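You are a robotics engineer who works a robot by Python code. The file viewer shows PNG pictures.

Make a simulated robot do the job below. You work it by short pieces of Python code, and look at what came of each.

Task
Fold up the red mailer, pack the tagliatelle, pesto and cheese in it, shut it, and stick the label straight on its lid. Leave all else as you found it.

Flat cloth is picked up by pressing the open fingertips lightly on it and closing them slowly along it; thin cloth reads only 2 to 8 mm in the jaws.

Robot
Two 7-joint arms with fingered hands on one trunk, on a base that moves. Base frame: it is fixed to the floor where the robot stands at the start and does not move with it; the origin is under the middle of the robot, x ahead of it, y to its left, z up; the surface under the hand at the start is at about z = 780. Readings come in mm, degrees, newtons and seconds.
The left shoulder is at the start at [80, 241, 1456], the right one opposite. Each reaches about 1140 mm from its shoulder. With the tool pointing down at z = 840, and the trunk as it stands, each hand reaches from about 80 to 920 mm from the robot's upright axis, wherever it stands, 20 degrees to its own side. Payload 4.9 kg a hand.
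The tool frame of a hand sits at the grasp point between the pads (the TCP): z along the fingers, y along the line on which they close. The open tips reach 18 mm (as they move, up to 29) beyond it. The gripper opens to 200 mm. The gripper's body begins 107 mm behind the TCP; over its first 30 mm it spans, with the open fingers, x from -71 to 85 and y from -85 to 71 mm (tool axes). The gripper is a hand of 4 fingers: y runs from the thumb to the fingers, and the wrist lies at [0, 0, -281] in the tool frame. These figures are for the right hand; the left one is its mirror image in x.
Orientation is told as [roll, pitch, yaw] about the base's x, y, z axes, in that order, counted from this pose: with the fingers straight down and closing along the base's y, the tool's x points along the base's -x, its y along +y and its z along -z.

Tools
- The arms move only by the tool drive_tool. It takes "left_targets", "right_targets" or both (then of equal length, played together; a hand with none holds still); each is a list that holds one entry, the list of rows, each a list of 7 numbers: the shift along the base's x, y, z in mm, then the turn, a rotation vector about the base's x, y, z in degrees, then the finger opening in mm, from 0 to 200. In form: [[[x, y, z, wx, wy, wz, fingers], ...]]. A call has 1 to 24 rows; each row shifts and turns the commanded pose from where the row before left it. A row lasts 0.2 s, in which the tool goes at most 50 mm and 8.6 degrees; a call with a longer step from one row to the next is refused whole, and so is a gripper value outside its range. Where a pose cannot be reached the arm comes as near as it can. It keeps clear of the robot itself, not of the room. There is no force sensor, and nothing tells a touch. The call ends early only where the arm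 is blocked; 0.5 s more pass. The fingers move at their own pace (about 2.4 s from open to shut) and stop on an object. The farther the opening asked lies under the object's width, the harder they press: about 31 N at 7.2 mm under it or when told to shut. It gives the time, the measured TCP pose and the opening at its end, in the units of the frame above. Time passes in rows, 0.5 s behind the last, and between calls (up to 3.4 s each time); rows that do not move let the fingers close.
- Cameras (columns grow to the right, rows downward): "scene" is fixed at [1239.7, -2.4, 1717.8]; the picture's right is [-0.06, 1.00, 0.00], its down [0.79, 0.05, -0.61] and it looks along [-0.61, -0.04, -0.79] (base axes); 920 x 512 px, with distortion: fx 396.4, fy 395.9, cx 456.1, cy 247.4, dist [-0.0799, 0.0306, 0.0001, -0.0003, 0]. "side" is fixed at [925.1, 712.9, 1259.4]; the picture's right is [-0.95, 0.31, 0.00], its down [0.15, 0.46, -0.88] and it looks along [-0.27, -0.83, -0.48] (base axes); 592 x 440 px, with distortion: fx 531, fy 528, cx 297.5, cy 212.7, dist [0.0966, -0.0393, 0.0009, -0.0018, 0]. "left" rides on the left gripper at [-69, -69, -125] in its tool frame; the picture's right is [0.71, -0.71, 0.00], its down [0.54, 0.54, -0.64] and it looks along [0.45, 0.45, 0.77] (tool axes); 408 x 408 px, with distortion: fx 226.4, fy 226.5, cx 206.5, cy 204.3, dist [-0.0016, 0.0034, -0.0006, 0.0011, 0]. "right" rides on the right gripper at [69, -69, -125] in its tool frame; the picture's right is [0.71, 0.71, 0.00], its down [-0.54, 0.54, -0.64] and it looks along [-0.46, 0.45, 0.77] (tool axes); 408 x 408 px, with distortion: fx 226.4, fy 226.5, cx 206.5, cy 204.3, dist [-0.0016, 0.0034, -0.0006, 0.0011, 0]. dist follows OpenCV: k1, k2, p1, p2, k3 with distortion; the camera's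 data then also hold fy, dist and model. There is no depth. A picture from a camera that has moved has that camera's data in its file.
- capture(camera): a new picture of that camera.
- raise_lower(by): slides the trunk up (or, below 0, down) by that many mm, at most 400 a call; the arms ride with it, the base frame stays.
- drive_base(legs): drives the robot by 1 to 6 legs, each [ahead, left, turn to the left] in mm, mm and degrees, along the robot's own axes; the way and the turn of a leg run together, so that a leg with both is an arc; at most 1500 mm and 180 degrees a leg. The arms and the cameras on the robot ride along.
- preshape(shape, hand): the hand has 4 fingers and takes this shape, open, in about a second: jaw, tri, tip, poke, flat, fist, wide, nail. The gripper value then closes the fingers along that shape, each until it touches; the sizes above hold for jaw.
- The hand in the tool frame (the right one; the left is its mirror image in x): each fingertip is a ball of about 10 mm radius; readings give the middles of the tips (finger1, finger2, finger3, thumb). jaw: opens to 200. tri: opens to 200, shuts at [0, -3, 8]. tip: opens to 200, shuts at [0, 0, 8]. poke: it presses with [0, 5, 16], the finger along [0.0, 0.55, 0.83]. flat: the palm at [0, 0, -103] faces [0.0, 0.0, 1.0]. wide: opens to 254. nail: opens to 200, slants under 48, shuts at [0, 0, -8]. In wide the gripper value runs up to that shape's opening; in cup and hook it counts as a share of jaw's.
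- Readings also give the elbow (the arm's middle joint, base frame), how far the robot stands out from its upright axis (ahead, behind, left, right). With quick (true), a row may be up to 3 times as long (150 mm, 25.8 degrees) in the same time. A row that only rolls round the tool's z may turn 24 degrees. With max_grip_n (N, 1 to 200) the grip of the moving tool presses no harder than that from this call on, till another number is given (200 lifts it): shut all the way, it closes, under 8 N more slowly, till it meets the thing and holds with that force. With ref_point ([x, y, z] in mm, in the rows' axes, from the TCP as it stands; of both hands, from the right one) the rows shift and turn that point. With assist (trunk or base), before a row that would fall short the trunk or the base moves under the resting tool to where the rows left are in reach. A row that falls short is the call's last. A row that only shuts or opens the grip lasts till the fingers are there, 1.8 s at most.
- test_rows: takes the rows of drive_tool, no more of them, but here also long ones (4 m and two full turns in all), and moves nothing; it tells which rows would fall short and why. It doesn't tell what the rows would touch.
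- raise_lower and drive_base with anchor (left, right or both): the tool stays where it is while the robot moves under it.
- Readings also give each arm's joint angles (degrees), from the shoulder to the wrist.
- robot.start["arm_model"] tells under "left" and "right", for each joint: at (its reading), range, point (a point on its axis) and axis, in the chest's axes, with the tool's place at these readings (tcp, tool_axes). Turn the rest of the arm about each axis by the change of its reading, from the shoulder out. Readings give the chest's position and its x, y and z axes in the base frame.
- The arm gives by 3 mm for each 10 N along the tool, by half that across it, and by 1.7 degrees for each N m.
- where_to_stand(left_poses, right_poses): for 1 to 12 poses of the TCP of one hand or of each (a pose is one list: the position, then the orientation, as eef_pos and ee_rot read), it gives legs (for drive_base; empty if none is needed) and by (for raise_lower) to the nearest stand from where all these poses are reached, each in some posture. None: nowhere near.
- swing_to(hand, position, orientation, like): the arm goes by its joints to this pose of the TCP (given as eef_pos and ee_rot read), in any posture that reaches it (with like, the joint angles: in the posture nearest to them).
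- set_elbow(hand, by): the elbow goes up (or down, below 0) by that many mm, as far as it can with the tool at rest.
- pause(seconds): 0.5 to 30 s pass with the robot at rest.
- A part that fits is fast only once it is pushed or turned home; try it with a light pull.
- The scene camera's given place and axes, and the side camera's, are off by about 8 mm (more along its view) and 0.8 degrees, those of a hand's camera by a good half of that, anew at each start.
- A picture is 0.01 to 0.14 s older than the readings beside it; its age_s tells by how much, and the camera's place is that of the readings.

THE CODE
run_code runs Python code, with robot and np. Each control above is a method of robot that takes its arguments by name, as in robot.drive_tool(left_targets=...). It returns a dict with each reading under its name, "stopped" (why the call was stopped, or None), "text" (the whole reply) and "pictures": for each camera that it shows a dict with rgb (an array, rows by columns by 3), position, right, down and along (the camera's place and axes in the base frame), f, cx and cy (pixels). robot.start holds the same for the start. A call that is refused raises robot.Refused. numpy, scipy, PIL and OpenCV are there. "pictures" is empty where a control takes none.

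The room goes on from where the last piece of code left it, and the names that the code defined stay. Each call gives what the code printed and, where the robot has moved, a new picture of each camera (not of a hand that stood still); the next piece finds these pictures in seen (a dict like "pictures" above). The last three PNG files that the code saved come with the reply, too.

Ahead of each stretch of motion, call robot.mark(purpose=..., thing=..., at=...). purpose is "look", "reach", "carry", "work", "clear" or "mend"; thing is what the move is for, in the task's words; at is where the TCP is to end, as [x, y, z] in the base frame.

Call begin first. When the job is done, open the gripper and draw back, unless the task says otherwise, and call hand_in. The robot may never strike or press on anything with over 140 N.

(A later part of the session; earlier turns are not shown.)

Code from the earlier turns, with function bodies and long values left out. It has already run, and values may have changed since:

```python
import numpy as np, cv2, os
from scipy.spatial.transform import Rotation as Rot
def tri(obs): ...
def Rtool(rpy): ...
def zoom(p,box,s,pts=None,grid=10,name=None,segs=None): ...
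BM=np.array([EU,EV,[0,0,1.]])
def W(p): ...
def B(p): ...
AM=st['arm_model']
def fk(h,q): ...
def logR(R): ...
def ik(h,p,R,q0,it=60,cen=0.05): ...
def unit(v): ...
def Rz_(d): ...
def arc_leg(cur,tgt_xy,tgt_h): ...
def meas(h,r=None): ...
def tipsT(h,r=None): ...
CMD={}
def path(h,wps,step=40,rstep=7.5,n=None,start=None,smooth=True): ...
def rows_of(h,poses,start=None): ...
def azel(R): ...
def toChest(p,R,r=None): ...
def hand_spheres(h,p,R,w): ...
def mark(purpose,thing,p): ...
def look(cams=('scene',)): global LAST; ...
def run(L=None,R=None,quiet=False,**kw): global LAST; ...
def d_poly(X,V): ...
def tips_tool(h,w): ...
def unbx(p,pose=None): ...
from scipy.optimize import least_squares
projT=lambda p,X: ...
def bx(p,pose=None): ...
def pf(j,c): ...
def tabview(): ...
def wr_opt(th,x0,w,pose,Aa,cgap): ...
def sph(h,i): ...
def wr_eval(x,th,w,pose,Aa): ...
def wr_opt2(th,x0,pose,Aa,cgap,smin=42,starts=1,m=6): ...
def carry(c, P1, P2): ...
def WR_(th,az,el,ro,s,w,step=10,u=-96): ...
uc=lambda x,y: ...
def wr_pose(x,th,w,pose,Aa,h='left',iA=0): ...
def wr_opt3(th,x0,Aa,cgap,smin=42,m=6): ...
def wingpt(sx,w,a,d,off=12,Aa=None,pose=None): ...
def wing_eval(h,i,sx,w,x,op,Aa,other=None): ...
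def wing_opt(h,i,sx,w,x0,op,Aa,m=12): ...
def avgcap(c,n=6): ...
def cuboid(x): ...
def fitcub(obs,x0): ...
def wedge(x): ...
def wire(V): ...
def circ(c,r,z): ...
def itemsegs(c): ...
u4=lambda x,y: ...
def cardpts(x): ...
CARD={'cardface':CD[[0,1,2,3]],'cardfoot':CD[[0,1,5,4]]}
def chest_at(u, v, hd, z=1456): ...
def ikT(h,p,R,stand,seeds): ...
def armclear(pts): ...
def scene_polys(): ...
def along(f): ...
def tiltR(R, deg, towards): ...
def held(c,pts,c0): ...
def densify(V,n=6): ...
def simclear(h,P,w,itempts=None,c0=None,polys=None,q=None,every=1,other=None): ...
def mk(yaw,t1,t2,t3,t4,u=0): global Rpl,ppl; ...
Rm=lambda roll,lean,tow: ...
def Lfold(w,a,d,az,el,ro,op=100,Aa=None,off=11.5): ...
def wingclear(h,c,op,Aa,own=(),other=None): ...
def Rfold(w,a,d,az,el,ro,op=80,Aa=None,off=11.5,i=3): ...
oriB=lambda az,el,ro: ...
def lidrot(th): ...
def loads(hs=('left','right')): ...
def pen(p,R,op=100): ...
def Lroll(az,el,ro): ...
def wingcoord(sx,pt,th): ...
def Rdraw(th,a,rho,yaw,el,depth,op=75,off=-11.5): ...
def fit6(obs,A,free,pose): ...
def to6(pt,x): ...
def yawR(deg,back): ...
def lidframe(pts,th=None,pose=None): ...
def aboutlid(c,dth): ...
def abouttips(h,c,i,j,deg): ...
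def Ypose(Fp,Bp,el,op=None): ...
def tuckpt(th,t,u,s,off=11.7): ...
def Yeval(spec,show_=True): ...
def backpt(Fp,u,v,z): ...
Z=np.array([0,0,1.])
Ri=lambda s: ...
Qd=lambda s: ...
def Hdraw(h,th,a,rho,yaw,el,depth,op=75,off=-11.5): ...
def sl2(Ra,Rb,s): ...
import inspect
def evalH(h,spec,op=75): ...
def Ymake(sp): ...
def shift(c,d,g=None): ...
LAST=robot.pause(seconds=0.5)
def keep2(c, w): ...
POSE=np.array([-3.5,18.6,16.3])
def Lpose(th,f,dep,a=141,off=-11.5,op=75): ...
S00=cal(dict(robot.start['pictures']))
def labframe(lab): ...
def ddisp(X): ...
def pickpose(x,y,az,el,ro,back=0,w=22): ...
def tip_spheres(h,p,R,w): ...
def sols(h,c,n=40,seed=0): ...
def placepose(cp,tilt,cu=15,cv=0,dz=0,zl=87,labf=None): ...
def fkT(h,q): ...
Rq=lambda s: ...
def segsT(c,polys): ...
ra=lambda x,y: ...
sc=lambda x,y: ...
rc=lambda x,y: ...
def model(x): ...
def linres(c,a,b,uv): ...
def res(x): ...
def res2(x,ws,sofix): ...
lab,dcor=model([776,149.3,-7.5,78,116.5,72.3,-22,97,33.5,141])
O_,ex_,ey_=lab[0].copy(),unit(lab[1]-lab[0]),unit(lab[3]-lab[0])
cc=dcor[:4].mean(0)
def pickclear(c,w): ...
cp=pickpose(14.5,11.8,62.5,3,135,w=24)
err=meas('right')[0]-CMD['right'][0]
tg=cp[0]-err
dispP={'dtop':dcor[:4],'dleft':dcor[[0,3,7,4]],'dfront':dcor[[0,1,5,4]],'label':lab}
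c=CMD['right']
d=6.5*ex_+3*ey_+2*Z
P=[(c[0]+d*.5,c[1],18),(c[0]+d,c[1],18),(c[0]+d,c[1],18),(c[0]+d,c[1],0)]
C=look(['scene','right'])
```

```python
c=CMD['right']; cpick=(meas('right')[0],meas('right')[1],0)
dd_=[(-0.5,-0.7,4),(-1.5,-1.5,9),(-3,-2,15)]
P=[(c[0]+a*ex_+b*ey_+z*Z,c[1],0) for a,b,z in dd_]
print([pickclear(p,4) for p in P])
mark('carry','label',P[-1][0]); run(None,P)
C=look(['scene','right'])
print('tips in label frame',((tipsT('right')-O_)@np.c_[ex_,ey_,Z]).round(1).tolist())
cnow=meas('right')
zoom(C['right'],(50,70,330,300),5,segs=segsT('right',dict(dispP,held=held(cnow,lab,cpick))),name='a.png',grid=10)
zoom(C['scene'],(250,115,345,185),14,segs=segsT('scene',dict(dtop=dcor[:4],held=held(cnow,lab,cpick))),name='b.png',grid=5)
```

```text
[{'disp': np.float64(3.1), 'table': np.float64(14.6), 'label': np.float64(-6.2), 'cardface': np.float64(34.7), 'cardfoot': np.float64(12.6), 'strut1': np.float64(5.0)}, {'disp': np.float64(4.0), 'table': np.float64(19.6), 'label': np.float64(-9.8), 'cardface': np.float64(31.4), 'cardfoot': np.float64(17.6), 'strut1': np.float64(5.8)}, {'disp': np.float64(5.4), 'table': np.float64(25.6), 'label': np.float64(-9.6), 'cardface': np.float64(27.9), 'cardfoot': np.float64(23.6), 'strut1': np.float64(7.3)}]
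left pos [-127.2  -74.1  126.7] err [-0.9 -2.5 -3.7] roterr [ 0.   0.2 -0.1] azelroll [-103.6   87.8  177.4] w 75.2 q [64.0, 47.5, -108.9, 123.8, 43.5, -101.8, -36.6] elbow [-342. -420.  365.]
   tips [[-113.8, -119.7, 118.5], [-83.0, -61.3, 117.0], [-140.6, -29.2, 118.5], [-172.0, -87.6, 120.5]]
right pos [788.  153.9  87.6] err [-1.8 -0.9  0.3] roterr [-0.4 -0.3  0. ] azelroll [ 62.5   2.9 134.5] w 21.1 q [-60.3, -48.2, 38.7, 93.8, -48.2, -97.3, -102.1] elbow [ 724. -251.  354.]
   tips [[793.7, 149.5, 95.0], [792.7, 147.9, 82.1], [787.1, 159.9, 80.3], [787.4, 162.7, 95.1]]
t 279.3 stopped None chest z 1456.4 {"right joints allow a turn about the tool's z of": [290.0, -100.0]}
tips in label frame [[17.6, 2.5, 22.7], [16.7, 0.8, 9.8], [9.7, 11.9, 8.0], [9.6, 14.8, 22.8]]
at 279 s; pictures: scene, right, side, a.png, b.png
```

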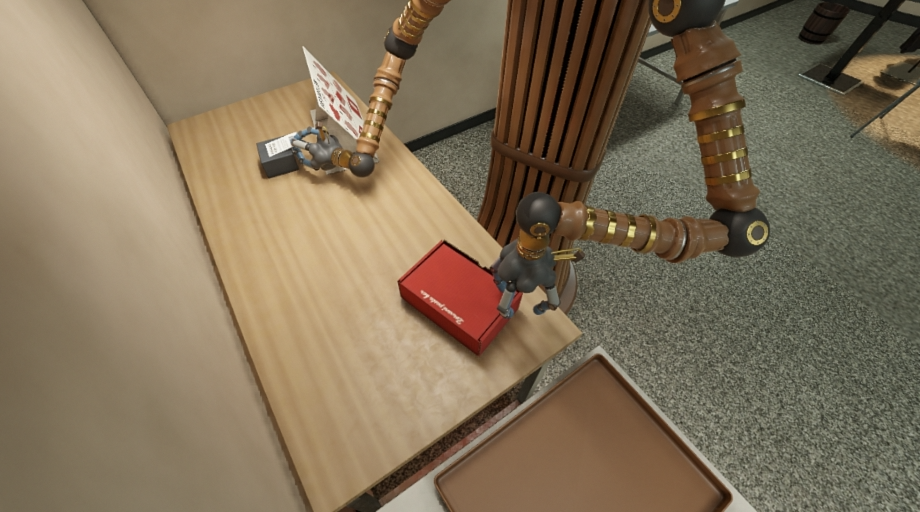

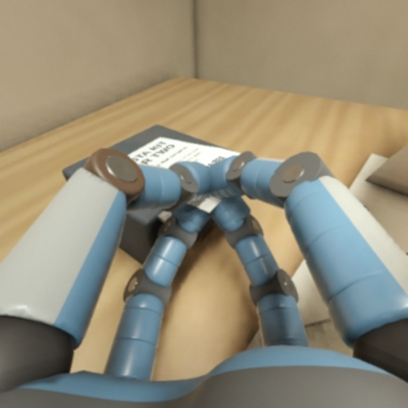

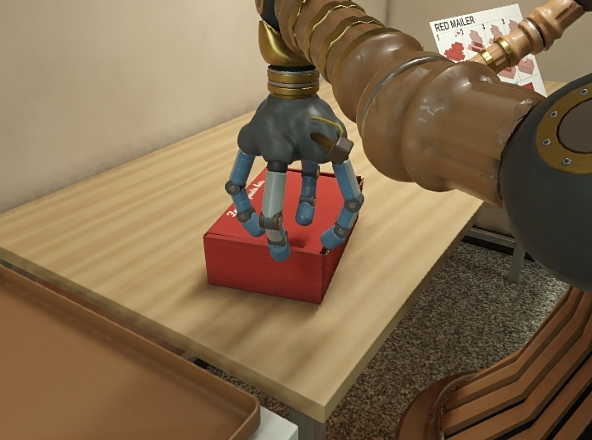

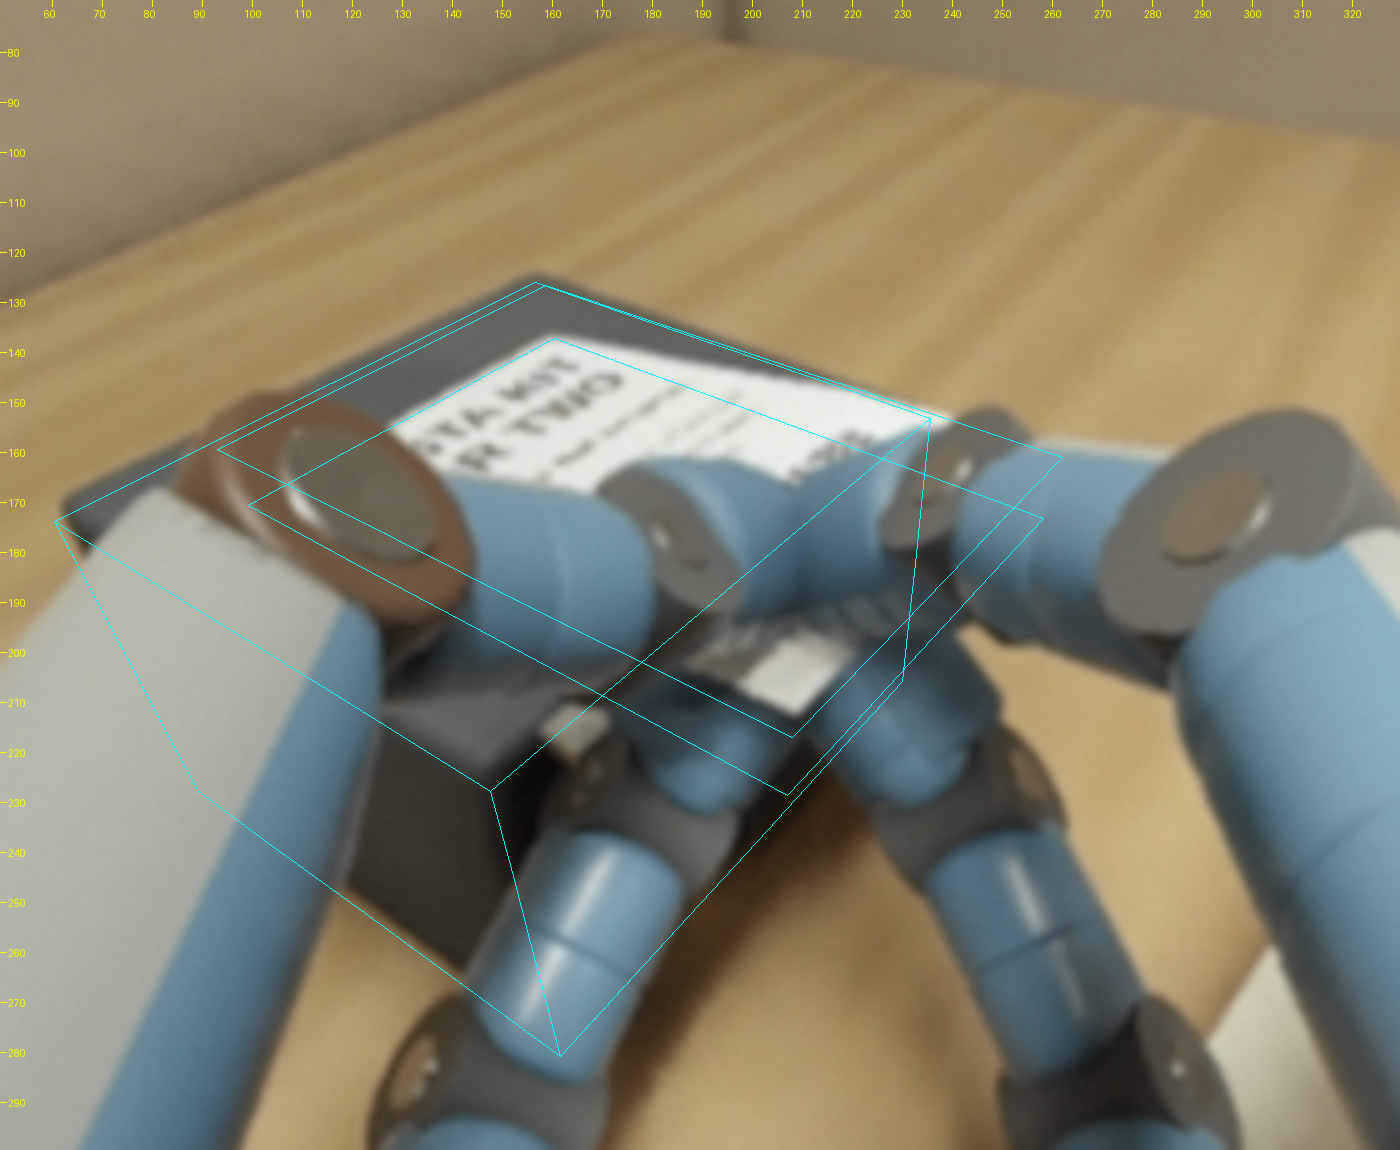

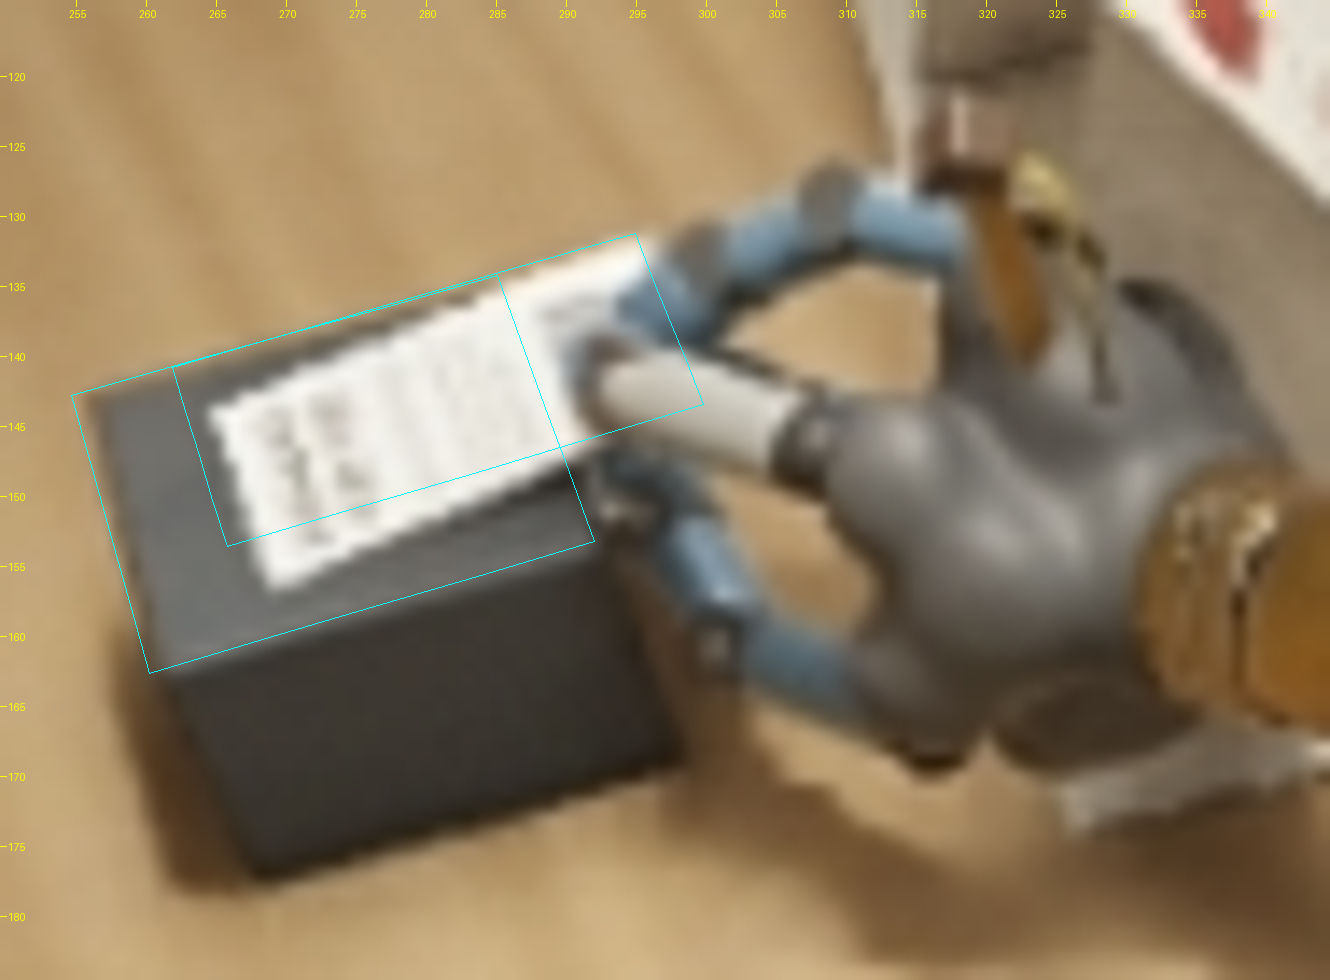

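```python
c=CMD['right']
dd_=[(-1,1,7),(-2,3,15),(-3,6,23),(-4,9,30)]
P=[(c[0]+a*ex_+b*ey_+z*Z,c[1],0) for a,b,z in dd_]
print([pickclear(p,4) for p in P[1::2]])
mark('carry','label',P[-1][0]); run(None,P)
C=look(['scene','right'])
print('tips in label frame',((tipsT('right')-O_)@np.c_[ex_,ey_,Z]).round(1).tolist())
cnow=meas('right')
zoom(C['right'],(50,70,330,300),5,segs=segsT('right',dict(dispP,held=held(cnow,lab,cpick))),name='a.png',grid=10)
zoom(C['scene'],(250,105,345,185),14,segs=segsT('scene',dict(dtop=dcor[:4],held=held(cnow,lab,cpick))),name='b.png',grid=5)
```

```text
[{'disp': np.float64(7.2), 'label': np.float64(2.8), 'cardface': np.float64(22.7), 'cardfoot': np.float64(38.6), 'strut1': np.float64(13.5)}, {'disp': np.float64(14.6), 'label': np.float64(15.4), 'cardface': np.float64(20.3), 'strut1': np.float64(20.7)}]
left pos [-127.2  -73.6  126.5] err [-0.9 -2.  -3.9] roterr [ 0.   0.2 -0.1] azelroll [-103.6   87.8  177.4] w 75.2 q [64.0, 47.5, -108.9, 123.8, 43.6, -101.8, -36.6] elbow [-342. -420.  365.]
   tips [[-113.7, -119.2, 118.3], [-83.0, -60.8, 116.8], [-140.6, -28.7, 118.3], [-172.0, -87.1, 120.3]]
right pos [786.4 163.6 116.7] err [-0.6 -0.6 -0.6] roterr [-0.2 -0.3 -0. ] azelroll [ 62.5   2.8 134.7] w 20.6 q [-58.9, -49.0, 40.5, 98.3, -48.8, -97.5, -106.1] elbow [ 732. -256.  357.]
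   tips [[792.1, 159.1, 124.1], [791.1, 157.6, 111.1], [785.8, 169.9, 110.1], [785.8, 172.4, 124.2]]
t 280.6 stopped None chest z 1456.8 {"right joints allow a turn about the tool's z of": [290.0, -90.0]}
tips in label frame [[14.7, 11.9, 51.8], [13.8, 10.2, 38.8], [7.0, 21.7, 37.8], [6.7, 24.2, 51.9]]
at 281 s; pictures: scene, right, side, a.png, b.png
```

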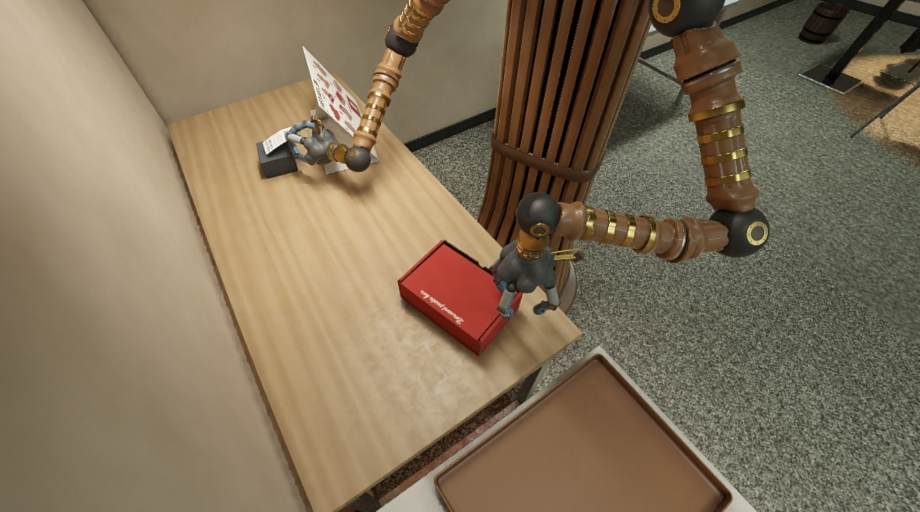

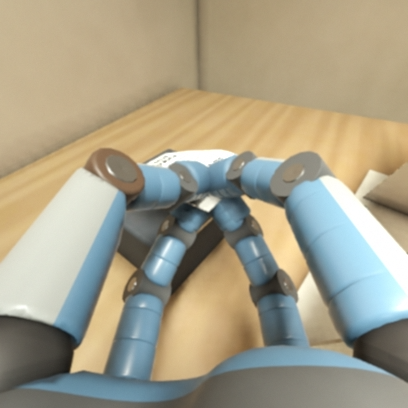

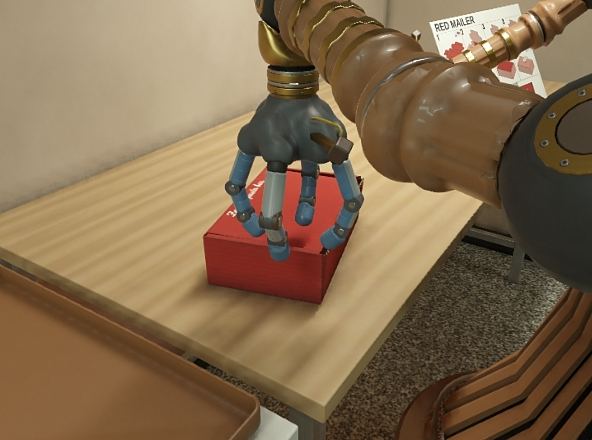

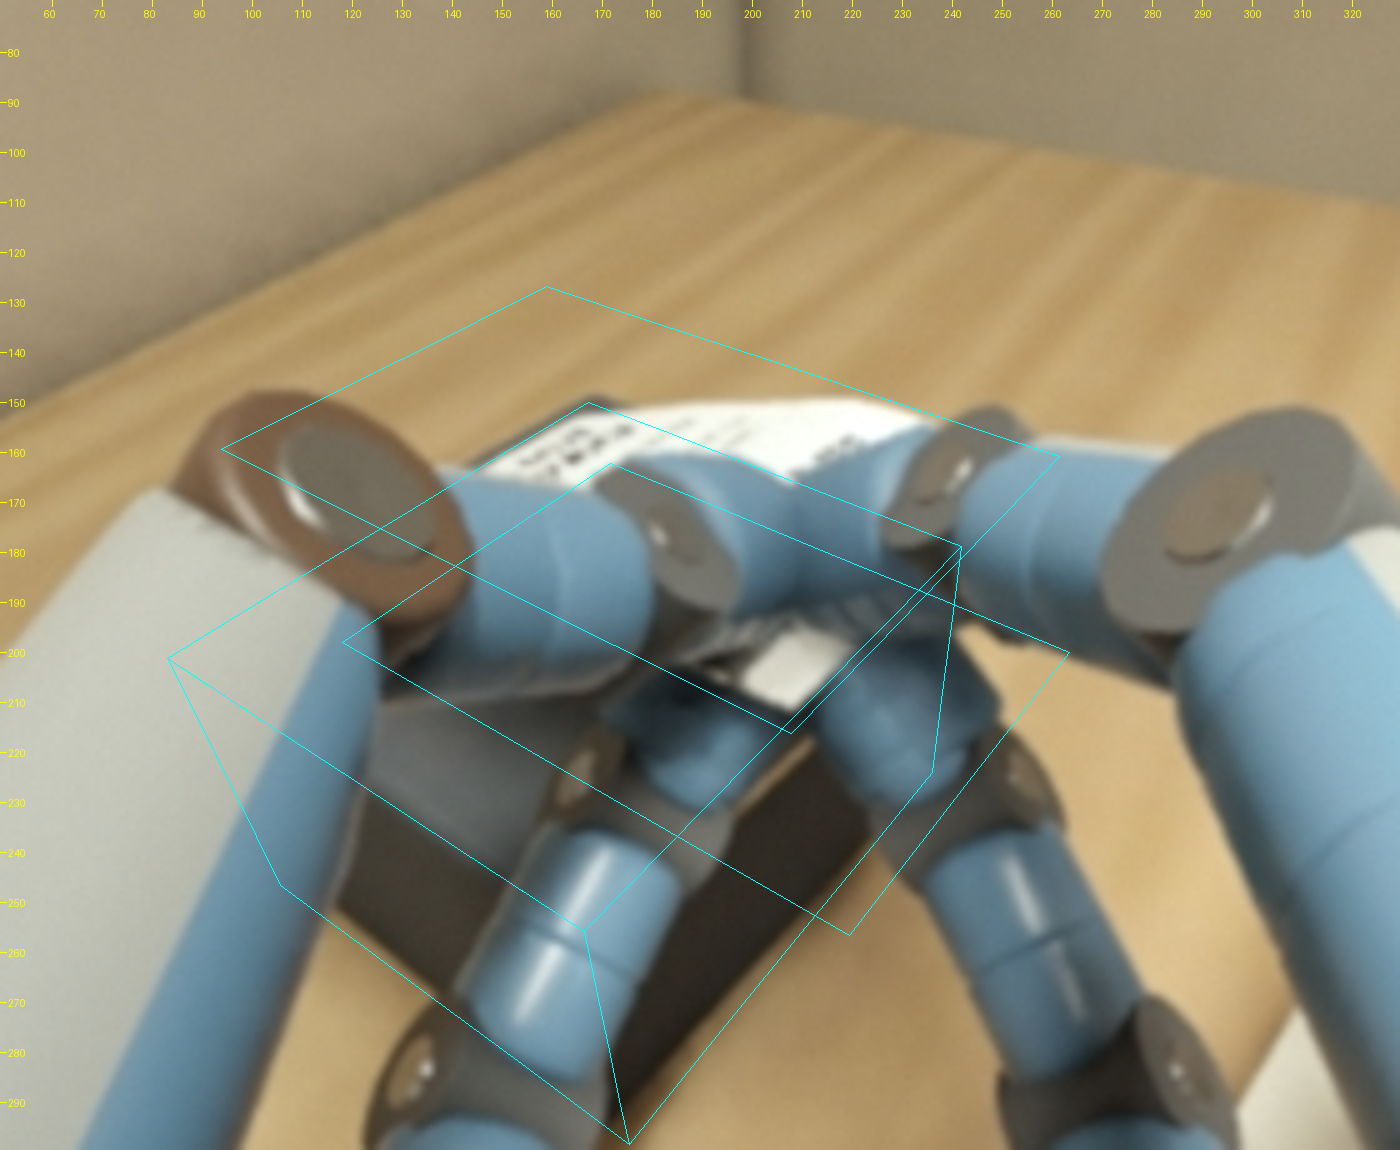

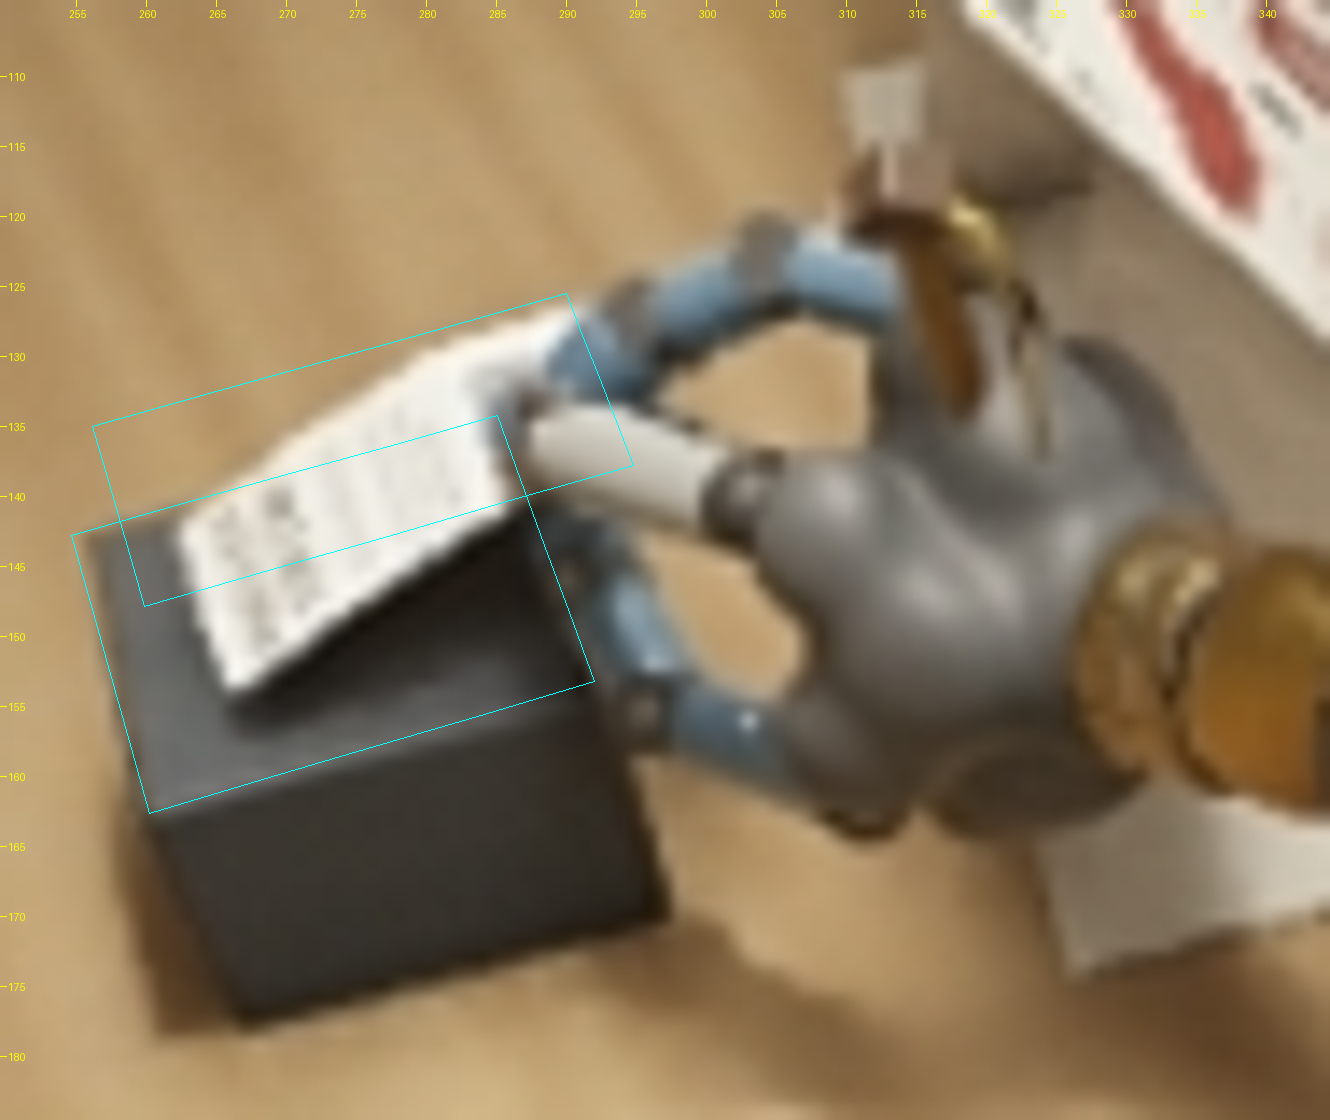

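```python
C['right']=avgcap('right',4); C['scene']=avgcap('scene',6)
zoom(C['right'],(125,135,255,225),10.5,name='a.png',grid=10)
zoom(C['scene'],(255,118,305,163),26,name='b.png',grid=5)
print({k:v for k,v in LAST.items() if 'stand' in k or 'base' in k}); print(B(C['side']['position']).round(),B(C['scene']['position']).round())
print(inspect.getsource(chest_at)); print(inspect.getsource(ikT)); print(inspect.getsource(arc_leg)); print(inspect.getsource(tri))
```

```text
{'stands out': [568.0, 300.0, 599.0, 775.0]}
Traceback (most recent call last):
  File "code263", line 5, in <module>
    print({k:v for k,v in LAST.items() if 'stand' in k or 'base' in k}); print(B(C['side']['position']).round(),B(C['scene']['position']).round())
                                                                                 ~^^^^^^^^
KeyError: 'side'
at 281 s; pictures: a.png, b.png
```

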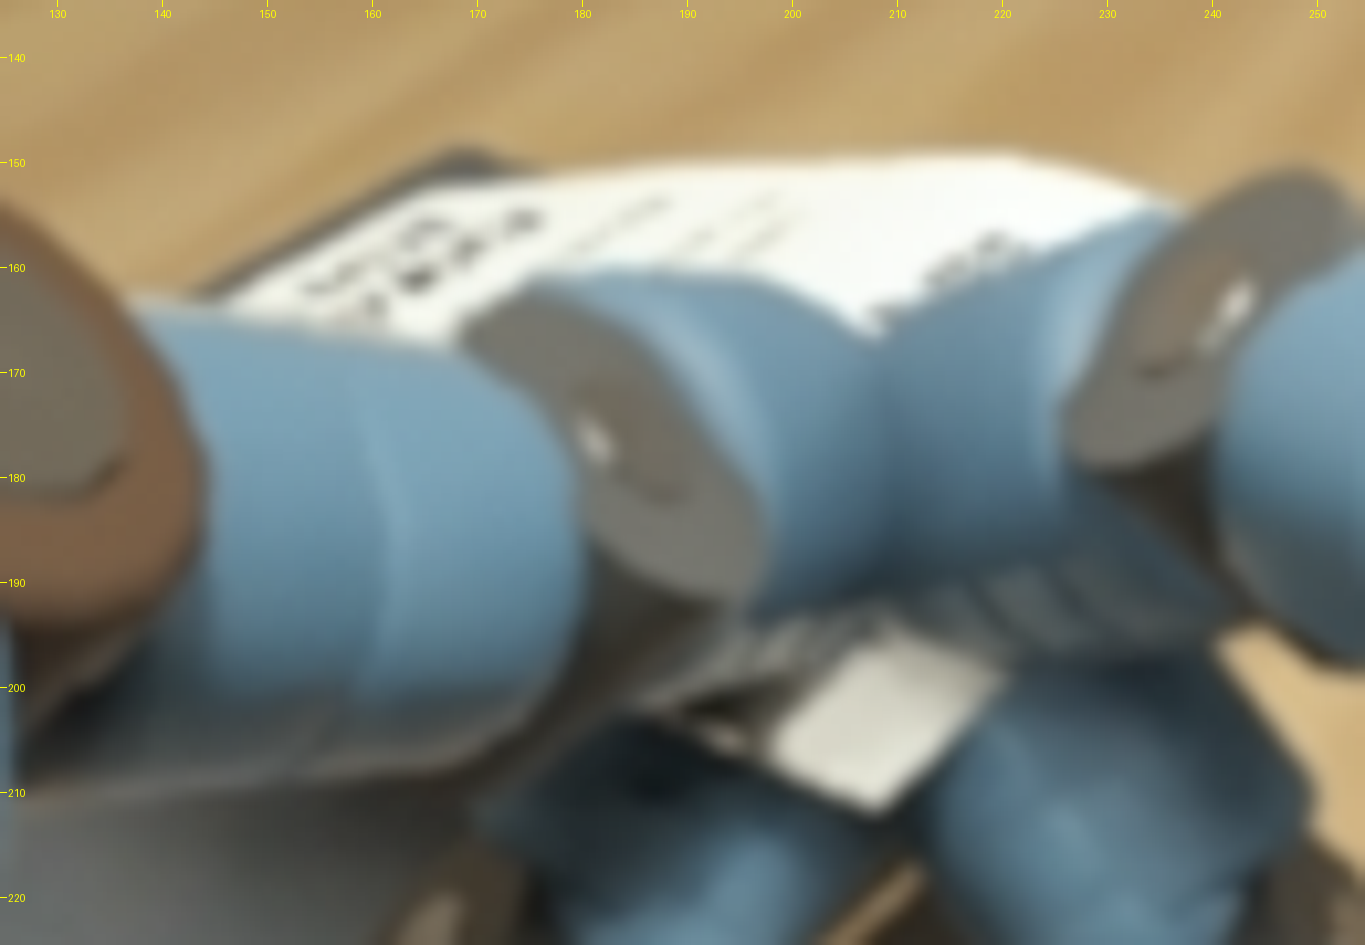

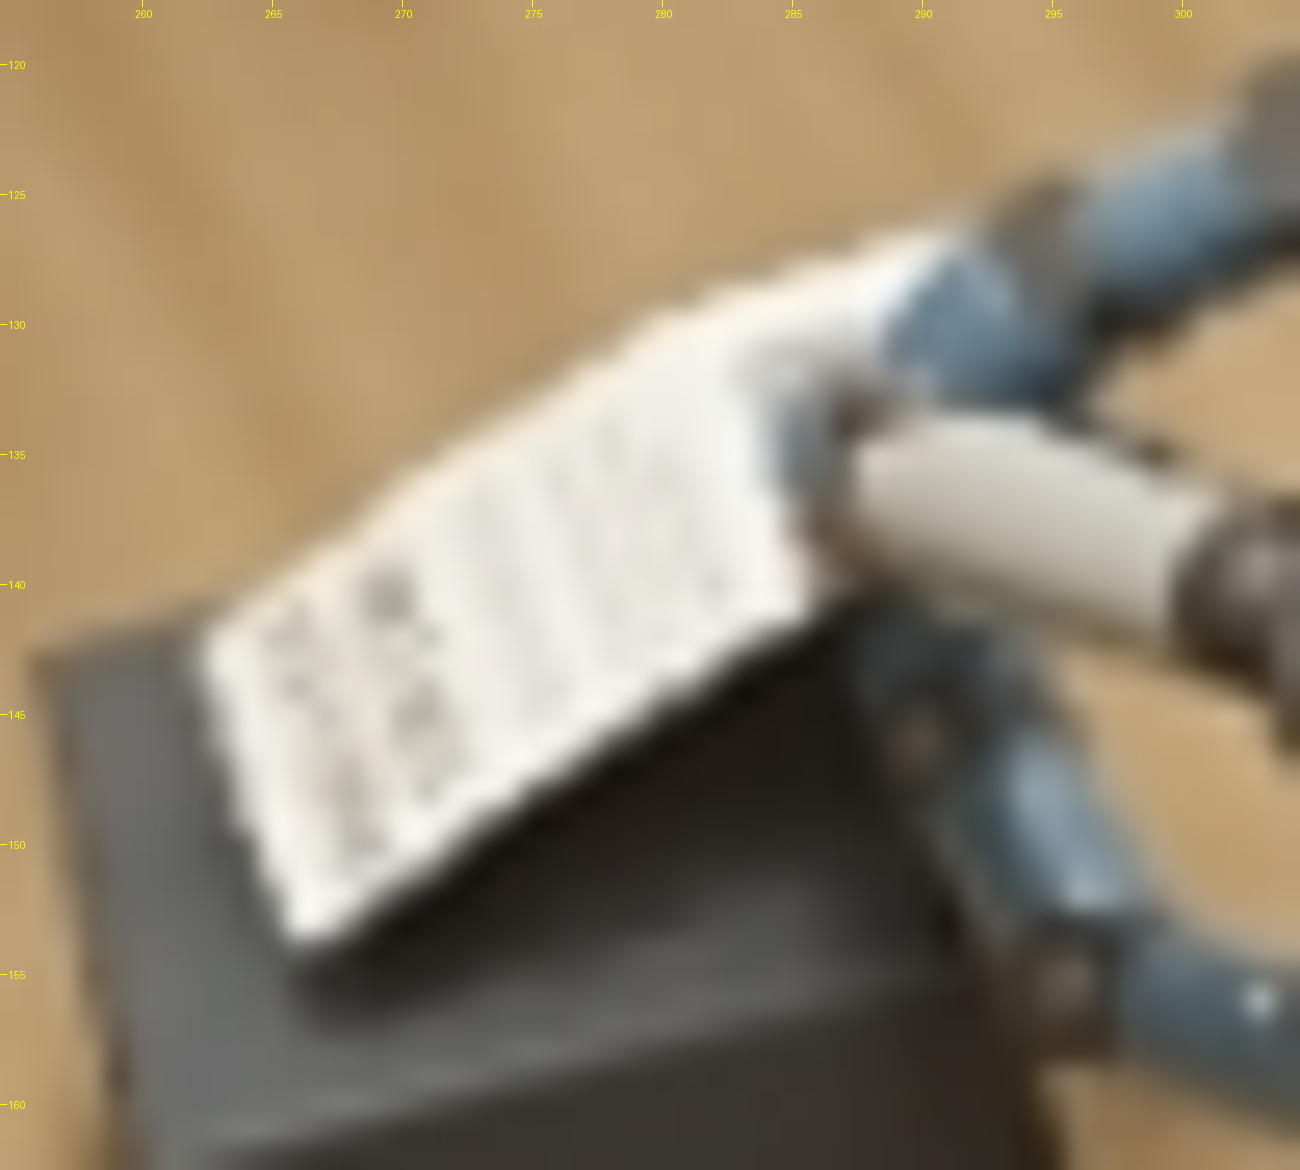

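```python
LWd,LLn=78.,116.5
def labpts(x,k1=39):
    # x: origin(3), yaw,pitch,roll, a1,a2 ; returns 4x2 points (rows along the length, left/right)
    R=Rz_(x[3])@Rot.from_euler('xy',[x[4],x[5]],degrees=True).as_matrix(); k2=(LLn+k1)/2
    ys=[(0,0),(k1,0)]; a=0
    for L_,da in((k2-k1,x[6]),(LLn-k2,x[7])):
        a+=np.radians(da); ys.append((ys[-1][0]+L_*np.cos(a),ys[-1][1]-L_*np.sin(a)))
    return np.array([[np.array(x[:3])+R@[xx,y,z] for xx in(0,LWd)] for y,z in ys]),R
ra=lambda x,y:np.array([125+x/10.5-.5,135+y/10.5-.5])-[1,-2.8]; sc=lambda x,y:np.array([255+x/26-.5,118+y/26-.5])-[.6,-.1]
cnow=meas('right'); h0=held(cnow,lab,cpick)
def res(x):
    L_,R=labpts(x,x[8]); r=[]
    for X,uv in((L_[0,0],ra(877,818)),(L_[1,1],ra(1005,150)),(L_[3,1],ra(418,188))): r+=list((projT(C['right'],X)-uv)/0.7)
    r+=[v/.5 for v in linres('right',L_[3,0],L_[3,1],ra(218,302))+linres('right',L_[0,0],L_[0,1],ra(1010,683))+linres('right',L_[0,0],L_[1,0],ra(765,752))+linres('right',L_[0,1],L_[1,1],ra(1160,203))+linres('right',L_[2,1],L_[1,1],ra(750,158))]
    for X,uv in((L_[3,1],sc(192,635)),(L_[3,0],sc(293,955)),(L_[1,1],sc(655,318))): r+=list((projT(C['scene'],X)-uv)/0.4)
    r+=[v/.4 for v in linres('scene',L_[1,0],L_[2,0],sc(800,620))+linres('scene',L_[0,1],L_[1,1],sc(930,232))+linres('scene',L_[3,0],L_[2,0],sc(480,828))]
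    return np.r_[r,(x[:3]-h0[0])/[3,3,1.5],(x[8]-39)/6]
s_=least_squares(res,np.r_[h0[0],-7.5,0,0,20,3,39],loss='soft_l1'); print(s_.x.round(1),h0[0].round(1),s_.fun.round(1))
LH,RLH=labpts(s_.x,s_.x[8]); chold=(cnow[0],cnow[1],0); print(LH.round().tolist())
print(B(S00['side']['position']).round(),B(S00['scene']['position']).round(),B(LAST['chest position']).round())
```

```text
[771.1 157.2 117.7  -6.8  -3.5   2.8  14.8   4.1  39.6] [771.9 157.1 115.8] [ 0.3 -0.4  0.3  0.6  0.1  0.2  0.1  0.4 -2.3  1.3  0.2 -1.3  1.1 -1.8  0.2 -0.5  0.3  2.   0.7 -1.8 -0.2  0.   1.3  0.1]
[[[771.0, 157.0, 118.0], [848.0, 148.0, 114.0]], [[776.0, 196.0, 115.0], [853.0, 187.0, 111.0]], [[779.0, 233.0, 103.0], [857.0, 223.0, 99.0]], [[783.0, 268.0, 88.0], [860.0, 259.0, 85.0]]]
[-619. -414.  469.] [-430.  334.  940.] [ 229. -427.  677.]
at 281 s; pictures: none, as the robot has not moved
```

```python
# label tab frame in the tool frame
xL=s_.x.copy(); TABo=(LH[0,0]-chold[0])@chold[1]; TABR=chold[1].T@RLH
ZL=86.5
def laypose(beta,g1,g2,vfar=52,uc=14,dz=0,dyaw=0):
    seg=[(39.5,beta),(38.5,g1),(38.5,g2)]
    dv=sum(L_*np.cos(np.radians(a)) for L_,a in seg); dh=sum(L_*np.sin(np.radians(a)) for L_,a in seg)
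    Rl=Rz_(POSE[2]+dyaw)@Rot.from_euler('x',-beta,degrees=True).as_matrix(); o=bx((uc-LWd/2,vfar-dv,ZL+dz+dh))
    R=Rl@TABR.T; return (o-R@TABo,R,0)
def lidgap(c,w=2):
    S_=hand_spheres('right',c[0],c[1],w); top=np.array([bx(p) for p in[(-133,-95,ZL),(133,-95,ZL),(133,88,ZL),(-133,88,ZL)]])
    return round((d_poly(S_[:,:3],top)-S_[:,3]).min(),1)
for b,g1,g2 in[(15,30,34),(25,30,20),(35,30,10),(40,30,4),(45,28,0),(45,32,0),(50,26,0)]:
    c=laypose(b,g1,g2); print(b,g1,g2,unbx(c[0]).round(),azel(c[1]),lidgap(c),lidgap(c,16))
c1,c2=laypose(15,30,34),laypose(45,30,0)
def pinpose(u,v,z,w=24,R=None):
    R=oriB(90,90,45) if R is None else R; return (bx((u,v,z))-8*R[:,2],R,w)
cpin=pinpose(14,50,96.5)
def trunkgap(P_,st_):
    X=np.concatenate([np.linspace(P_[3],P_[5],10),[P_[6]],np.linspace(P_[1],P_[3],10)[4:]]); return round(np.linalg.norm(X[:,:2]-st_[:2],axis=1).min()-172-58)
for st_ in[(0,-480,0),(-60,-480,0),(-120,-520,0),(-60,-520,-15),(-120,-500,-15),(-160,-540,10),(-160,-540,-10),(-60,-560,10),(0,-560,-15)]:
    o=[]
    for c in(c1,c2):
        q,ep,er,P_,m=ikT('right',c[0],c[1],st_,[[-59,-49,40,98,-49,-97,-106],[0,-20,30,100,-80,-70,-110]]); o.append((q.round().astype(int).tolist(),round(ep),trunkgap(P_,np.array(st_))))
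    q,ep,er,P_,m=ikT('left',cpin[0],cpin[1],st_,[LAST['left_joint angles']])
    print(st_,o,'L',q.round().astype(int).tolist(),round(ep))
```

```text
15 30 34 [-11. -43. 136.] [ 40.1   6.9 123.6] 1.6 -1.0
25 30 20 [-11. -46. 132.] [ 41.5  12.3 115.1] 3.9 -2.8
35 30 10 [-11. -45. 131.] [ 43.8  17.5 106.2] 4.8 -2.0
40 30 4 [-11. -44. 129.] [ 45.3  19.9 101.6] 4.6 -2.2
45 28 0 [-11. -42. 127.] [47.  22.2 96.9] 4.6 -2.2
45 32 0 [-11. -41. 129.] [47.  22.2 96.9] 7.0 0.1
50 26 0 [-11. -41. 127.] [48.9 24.4 92. ] 7.3 0.6
(0, -480, 0) [([41, -34, -69, 88, -119, -72, -135], 0, -222), ([-66, 2, 1, 94, -68, -112, -171], 0, -60)] L [28, 62, -105, 101, 60, -83, -40] 0
(-60, -480, 0) [([35, -36, -58, 95, -119, -65, -135], 0, -219), ([-79, -5, 16, 101, -67, -111, -172], 0, -43)] L [20, 62, -103, 96, 61, -82, -37] 0
(-120, -520, 0) [([38, -36, -52, 99, -119, -55, -135], 0, -195), ([-96, -11, 37, 105, -62, -108, -172], 0, 7)] L [10, 63, -97, 84, 64, -81, -40] 0
(-60, -520, -15) [([-49, 0, -20, 87, -83, -94, -143], 0, -74), ([2, 16, -83, 92, -51, -113, -167], 0, 5)] L [39, 62, -105, 102, 59, -83, -35] 0
(-120, -500, -15) [([-37, -8, -25, 95, -87, -87, -144], 0, -80), ([-95, -4, 29, 100, -66, -99, -172], 0, -46)] L [31, 62, -104, 99, 60, -82, -30] 0
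(-160, -540, 10) [([37, -36, -41, 105, -114, -53, -136], 0, -168), ([-88, -21, 35, 111, -55, -112, -168], 0, 60)] L [-11, 63, -89, 65, 65, -80, -50] 0
(-160, -540, -10) [([4, -15, -45, 97, -95, -71, -145], 0, -89), ([-103, -9, 44, 102, -62, -98, -172], 0, 4)] L [17, 63, -98, 85, 64, -81, -37] 0
(-60, -560, 10) [([19, -14, -54, 95, -95, -84, -143], 0, -86), ([-92, -5, 43, 100, -65, -108, -172], 0, 11)] L [2, 63, -93, 74, 65, -80, -53] 0
(0, -560, -15) [([-70, 10, 1, 75, -83, -93, -141], 0, -76), ([67, -58, -66, 80, -142, -47, -159], 0, -227)] L [46, 62, -105, 101, 60, -83, -44] 0
at 281 s; pictures: none, as the robot has not moved
```

```python
from scipy.optimize import minimize
def bestq(h,c,st_,seeds):
    Ax,cc_=chest_at(*st_); rg=np.array(AM[h]['range']); pc,Rc=Ax@(c[0]-cc_),Ax@c[1]; best=None
    for q0 in seeds:
        q,ep,er,pts=ik(h,pc,Rc,q0,it=40,cen=0.05)
        if ep>2 or er>1: continue
        for sgn in(-1,1):
            qq=q.copy(); prev=None
            for i in range(12):
                P_,Q_,pts,ax=fk(h,qq); m=np.minimum(qq-rg[:,0],rg[:,1]-qq).min(); PT=pts@Ax+cc_; tg=trunkgap(PT,np.array(st_)); sc_=min(m,tg/2)
                if best is None or sc_>best[0]: best=(round(sc_),qq.round().astype(int).tolist(),tg,PT[3].round().tolist())
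                J=np.r_[np.cross(ax,P_-pts).T,200*ax.T]; n=np.linalg.svd(J)[2][-1]
                n=n*sgn*np.sign(n[2]) if prev is None else (n if n@prev>0 else -n); prev=n
                qq,ep,er,pts=ik(h,pc,Rc,qq+n*16,it=8,cen=0.0)
                if ep>2 or er>1: break
    return best
c2=laypose(35,30,10)
seeds=[[-59,-30,30,98,-70,-90,-150],[0,-20,0,100,-90,-70,-140]]
for st_ in[(-100,-560,10),(-160,-560,10),(-220,-560,10),(-160,-620,10),(-220,-620,10),(-220,-560,-5),(-280,-560,-5),(-220,-620,-5),(-160,-560,25.6),(-220,-600,25.6)]:
    print(st_,bestq('right',c1,st_,seeds),bestq('right',c2,st_,seeds))
```

```text
(-100, -560, 10) (9, [-91, -15, 34, 99, -73, -106, -141], 31, [193.0, -407.0, 235.0]) (9, [-75, -11, 26, 104, -68, -104, -163], 20, [171.0, -430.0, 231.0])
(-160, -560, 10) (14, [-74, -20, 23, 104, -74, -101, -141], 38, [174.0, -441.0, 242.0]) (10, [-80, -20, 30, 109, -63, -105, -161], 53, [174.0, -424.0, 243.0])
(-220, -560, 10) (23, [-57, -24, 16, 107, -76, -92, -140], 46, [138.0, -491.0, 252.0]) (11, [-67, -24, 24, 113, -63, -99, -161], 66, [149.0, -461.0, 254.0])
(-160, -620, 10) (24, [-68, -14, 28, 99, -76, -91, -143], 48, [135.0, -501.0, 234.0]) (10, [-92, -18, 47, 104, -60, -101, -162], 66, [157.0, -452.0, 242.0])
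(-220, -620, 10) (29, [-62, -20, 25, 103, -75, -86, -142], 59, [112.0, -524.0, 242.0]) (13, [-92, -27, 45, 108, -53, -102, -158], 94, [162.0, -441.0, 263.0])
(-220, -560, -5) (20, [-86, -19, 30, 102, -74, -90, -142], 41, [132.0, -502.0, 241.0]) (8, [-94, -19, 39, 107, -61, -96, -164], 56, [136.0, -480.0, 243.0])
(-280, -560, -5) (29, [-78, -24, 28, 105, -72, -85, -141], 67, [106.0, -528.0, 252.0]) (12, [-95, -27, 40, 110, -55, -96, -160], 94, [136.0, -477.0, 264.0])
(-220, -620, -5) (22, [-80, -11, 35, 96, -77, -80, -145], 43, [80.0, -556.0, 231.0]) (4, [-96, -12, 50, 101, -63, -87, -168], 49, [87.0, -532.0, 234.0])
(-160, -560, 25.6) (16, [-42, -26, 8, 109, -78, -99, -139], 35, [168.0, -447.0, 256.0]) (11, [-48, -26, 14, 115, -66, -104, -159], 52, [173.0, -425.0, 255.0])
(-220, -600, 25.6) (24, [-32, -28, 11, 110, -78, -86, -140], 49, [111.0, -519.0, 263.0]) (12, [-49, -30, 22, 116, -61, -98, -160], 74, [145.0, -465.0, 268.0])
at 281 s; pictures: none, as the robot has not moved
```

```python
def laypose(beta,g1,g2,vfar=-63,uc=14,dz=0,dyaw=0):
    seg=[(39.5,beta),(38.5,g1),(38.5,g2)]
    dv=sum(L_*np.cos(np.radians(a)) for L_,a in seg); dh=sum(L_*np.sin(np.radians(a)) for L_,a in seg)
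    Rl=Rz_(POSE[2]+180+dyaw)@Rot.from_euler('x',-beta,degrees=True).as_matrix(); o=bx((uc+LWd/2,vfar+dv,ZL+dz+dh))
    R=Rl@TABR.T; return (o-R@TABo,R,0)
for b,g1,g2 in[(15,30,34),(25,30,20),(30,28,12),(35,30,5),(40,28,0),(45,25,0),(50,22,0)]:
    c=laypose(b,g1,g2); print(b,g1,g2,unbx(c[0]).round(),azel(c[1]),lidgap(c),lidgap(c,14))
CA=np.array(LAST['chest axes']); CP=np.array(LAST['chest position'])
hov=laypose(22,35,39,dz=16)
qa=np.array(LAST['right_joint angles'])
qh=ik('right',*toChest(hov[0],hov[1]),[-100,-35,85,90,100,-85,10],cen=0.1); print(qh[0].round(),qh[1:3],fkT('right',qh[0])[2][3].round()); qh=qh[0]
cur=CMD['right']; r1=(cur[0]+[-120,-20,25],cur[1],0)
q1=ik('right',*toChest(r1[0],r1[1]),qa,cen=0.05)[0]; print(q1.round())
for s in np.linspace(0,1,11):
    p_,R_,P_=fkT('right',q1+(qh-q1)*s); print(round(s,1),p_.round(),azel(R_),'wrist',P_[5].round(),'elbow',P_[3].round())
```

```text
15 30 34 [ 39.  32. 136.] [-139.9    6.9  123.6] 2.2 -0.2
25 30 20 [ 39.  35. 132.] [-138.5   12.3  115.1] 3.9 -1.9
30 28 12 [ 39.  36. 128.] [-137.5   14.9  110.7] 1.2 -4.7
35 30 5 [ 39.  34. 127.] [-136.2   17.5  106.2] 1.5 -4.4
40 28 0 [ 39.  33. 125.] [-134.7   19.9  101.6] 0.8 -5.1
45 25 0 [ 39.  32. 125.] [-133.    22.2   96.9] 2.8 -3.1
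50 22 0 [ 39.  31. 125.] [-131.1   24.4   92. ] 4.8 -1.0
[-107.  -38.   83.   79.  120.  -81.   19.] (np.float64(111.40826149125677), np.float64(14.674701634753418)) [588. -41. 323.]
[ -16.  -27.   24.  106.  -78.  -80. -127.]
0.0 [667. 144. 142.] [ 62.5   3.  135. ] wrist [418.  15. 157.] elbow [ 536. -370.  259.]
0.1 [665. 143.  51.] [ 62.7  19.6 149.4] wrist [430.  22. 145.] elbow [ 563. -353.  264.]
0.2 [646. 134. -28.] [ 64.1  35.9 163.1] wrist [441.  35. 136.] elbow [ 587. -330.  269.]
0.3 [611. 120. -89.] [ 67.5  51.8 175.2] wrist [451.  54. 131.] elbow [ 608. -303.  274.]
0.4 [ 561.  105. -129.] [  75.8   67.3 -177.2] wrist [456.  78. 130.] elbow [ 624. -271.  280.]
0.5 [ 498.   91. -144.] [111.1  80.9 163.6] wrist [456. 107. 133.] elbow [ 635. -235.  286.]
0.6 [ 425.   82. -133.] [-156.3   77.    87.1] wrist [450. 139. 140.] elbow [ 639. -197.  292.]
0.7 [345.  79. -97.] [-136.2   62.    83.2] wrist [436. 174. 151.] elbow [ 637. -157.  300.]
0.8 [264.  83. -37.] [-129.9   45.7   93.1] wrist [414. 209. 164.] elbow [ 628. -117.  307.]
0.9 [187.  94.  46.] [-126.9   28.7  106.2] wrist [384. 242. 181.] elbow [612. -78. 315.]
1.0 [120. 113. 146.] [-125.2   11.1  120.7] wrist [345. 272. 200.] elbow [588. -41. 323.]
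at 281 s; pictures: none, as the robot has not moved
```

```python
def rpy_of(R):
    from scipy.optimize import least_squares as ls_
    Rb=BM.T@R; best=None
    for x0 in([0,0,0],[90,0,90],[-90,0,-90],[0,60,180]):
        s=ls_(lambda x:logR(Rtool(x)@Rb.T),x0)
        if best is None or s.cost<best.cost-1e-9: best=s
    return [float(v) for v in ((best.x+180)%360-180)]
def pose6(c): return [float(v) for v in W(c[0])]+rpy_of(c[1])
hovE,layE=laypose(22,35,39,dz=16),laypose(50,24,0)
def laypose_up(beta,g1,g2,vfar=52,uc=14,dz=0,dyaw=0):
    seg=[(39.5,beta),(38.5,g1),(38.5,g2)]
    dv=sum(L_*np.cos(np.radians(a)) for L_,a in seg); dh=sum(L_*np.sin(np.radians(a)) for L_,a in seg)
    Rl=Rz_(POSE[2]+dyaw)@Rot.from_euler('x',-beta,degrees=True).as_matrix(); o=bx((uc-LWd/2,vfar-dv,ZL+dz+dh))
    R=Rl@TABR.T; return (o-R@TABo,R,0)
hovU,layU=laypose_up(22,35,39,dz=16),laypose_up(40,32,0)
for nm,R_,L_ in(('E',[hovE,layE],[pinpose(14,-58,96)]),('U',[hovU,layU],[pinpose(14,48,96)])):
    r=robot.where_to_stand(right_poses=[pose6(c) for c in R_],left_poses=[pose6(c) for c in L_]); print(nm,r['text'][:300])
Rq=lambda s: fkT('right',q1+(qh-q1)*s)[1]
wps=[(r1[0],r1[1],0,30),((560,160,185),Rq(0.2),0,45),((440,160,215),Rq(0.45),0,45),((300,140,215),Rq(0.7),0,45),((150,100,195),sl2(Rq(0.9),hovE[1],0.4),0,45),(hovE[0],hovE[1],0,35)]
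PC=path('right',wps,rstep=8.2); print(len(PC))
r=robot.test_rows(right_targets=[rows_of('right',PC[::-1][::2][::-1])]); print(r['text'][:900])
```

```text
E legs: []
by: -100.0
U legs: [[0.0, 75.0, 0.0]]
by: -100.0
33
right hand would fall short: row 8, 9, 10, 11, 12, 13, 14, 15, 16, 17 (row 8: joint 1, 6 at its end (1 is at the shoulder); short by 23.0 mm and 10.0 degrees; another posture of the arm reaches the last pose; with assist the robot looks for a place from which the rows are in reach)
right fingertips at the last pose, as now bent (base frame): [[719.0, -55.0, 951.0], [725.0, -59.0, 938.0], [711.0, -59.0, 934.0], [706.0, -55.0, 947.0]]
at 281 s; pictures: scene, side
```

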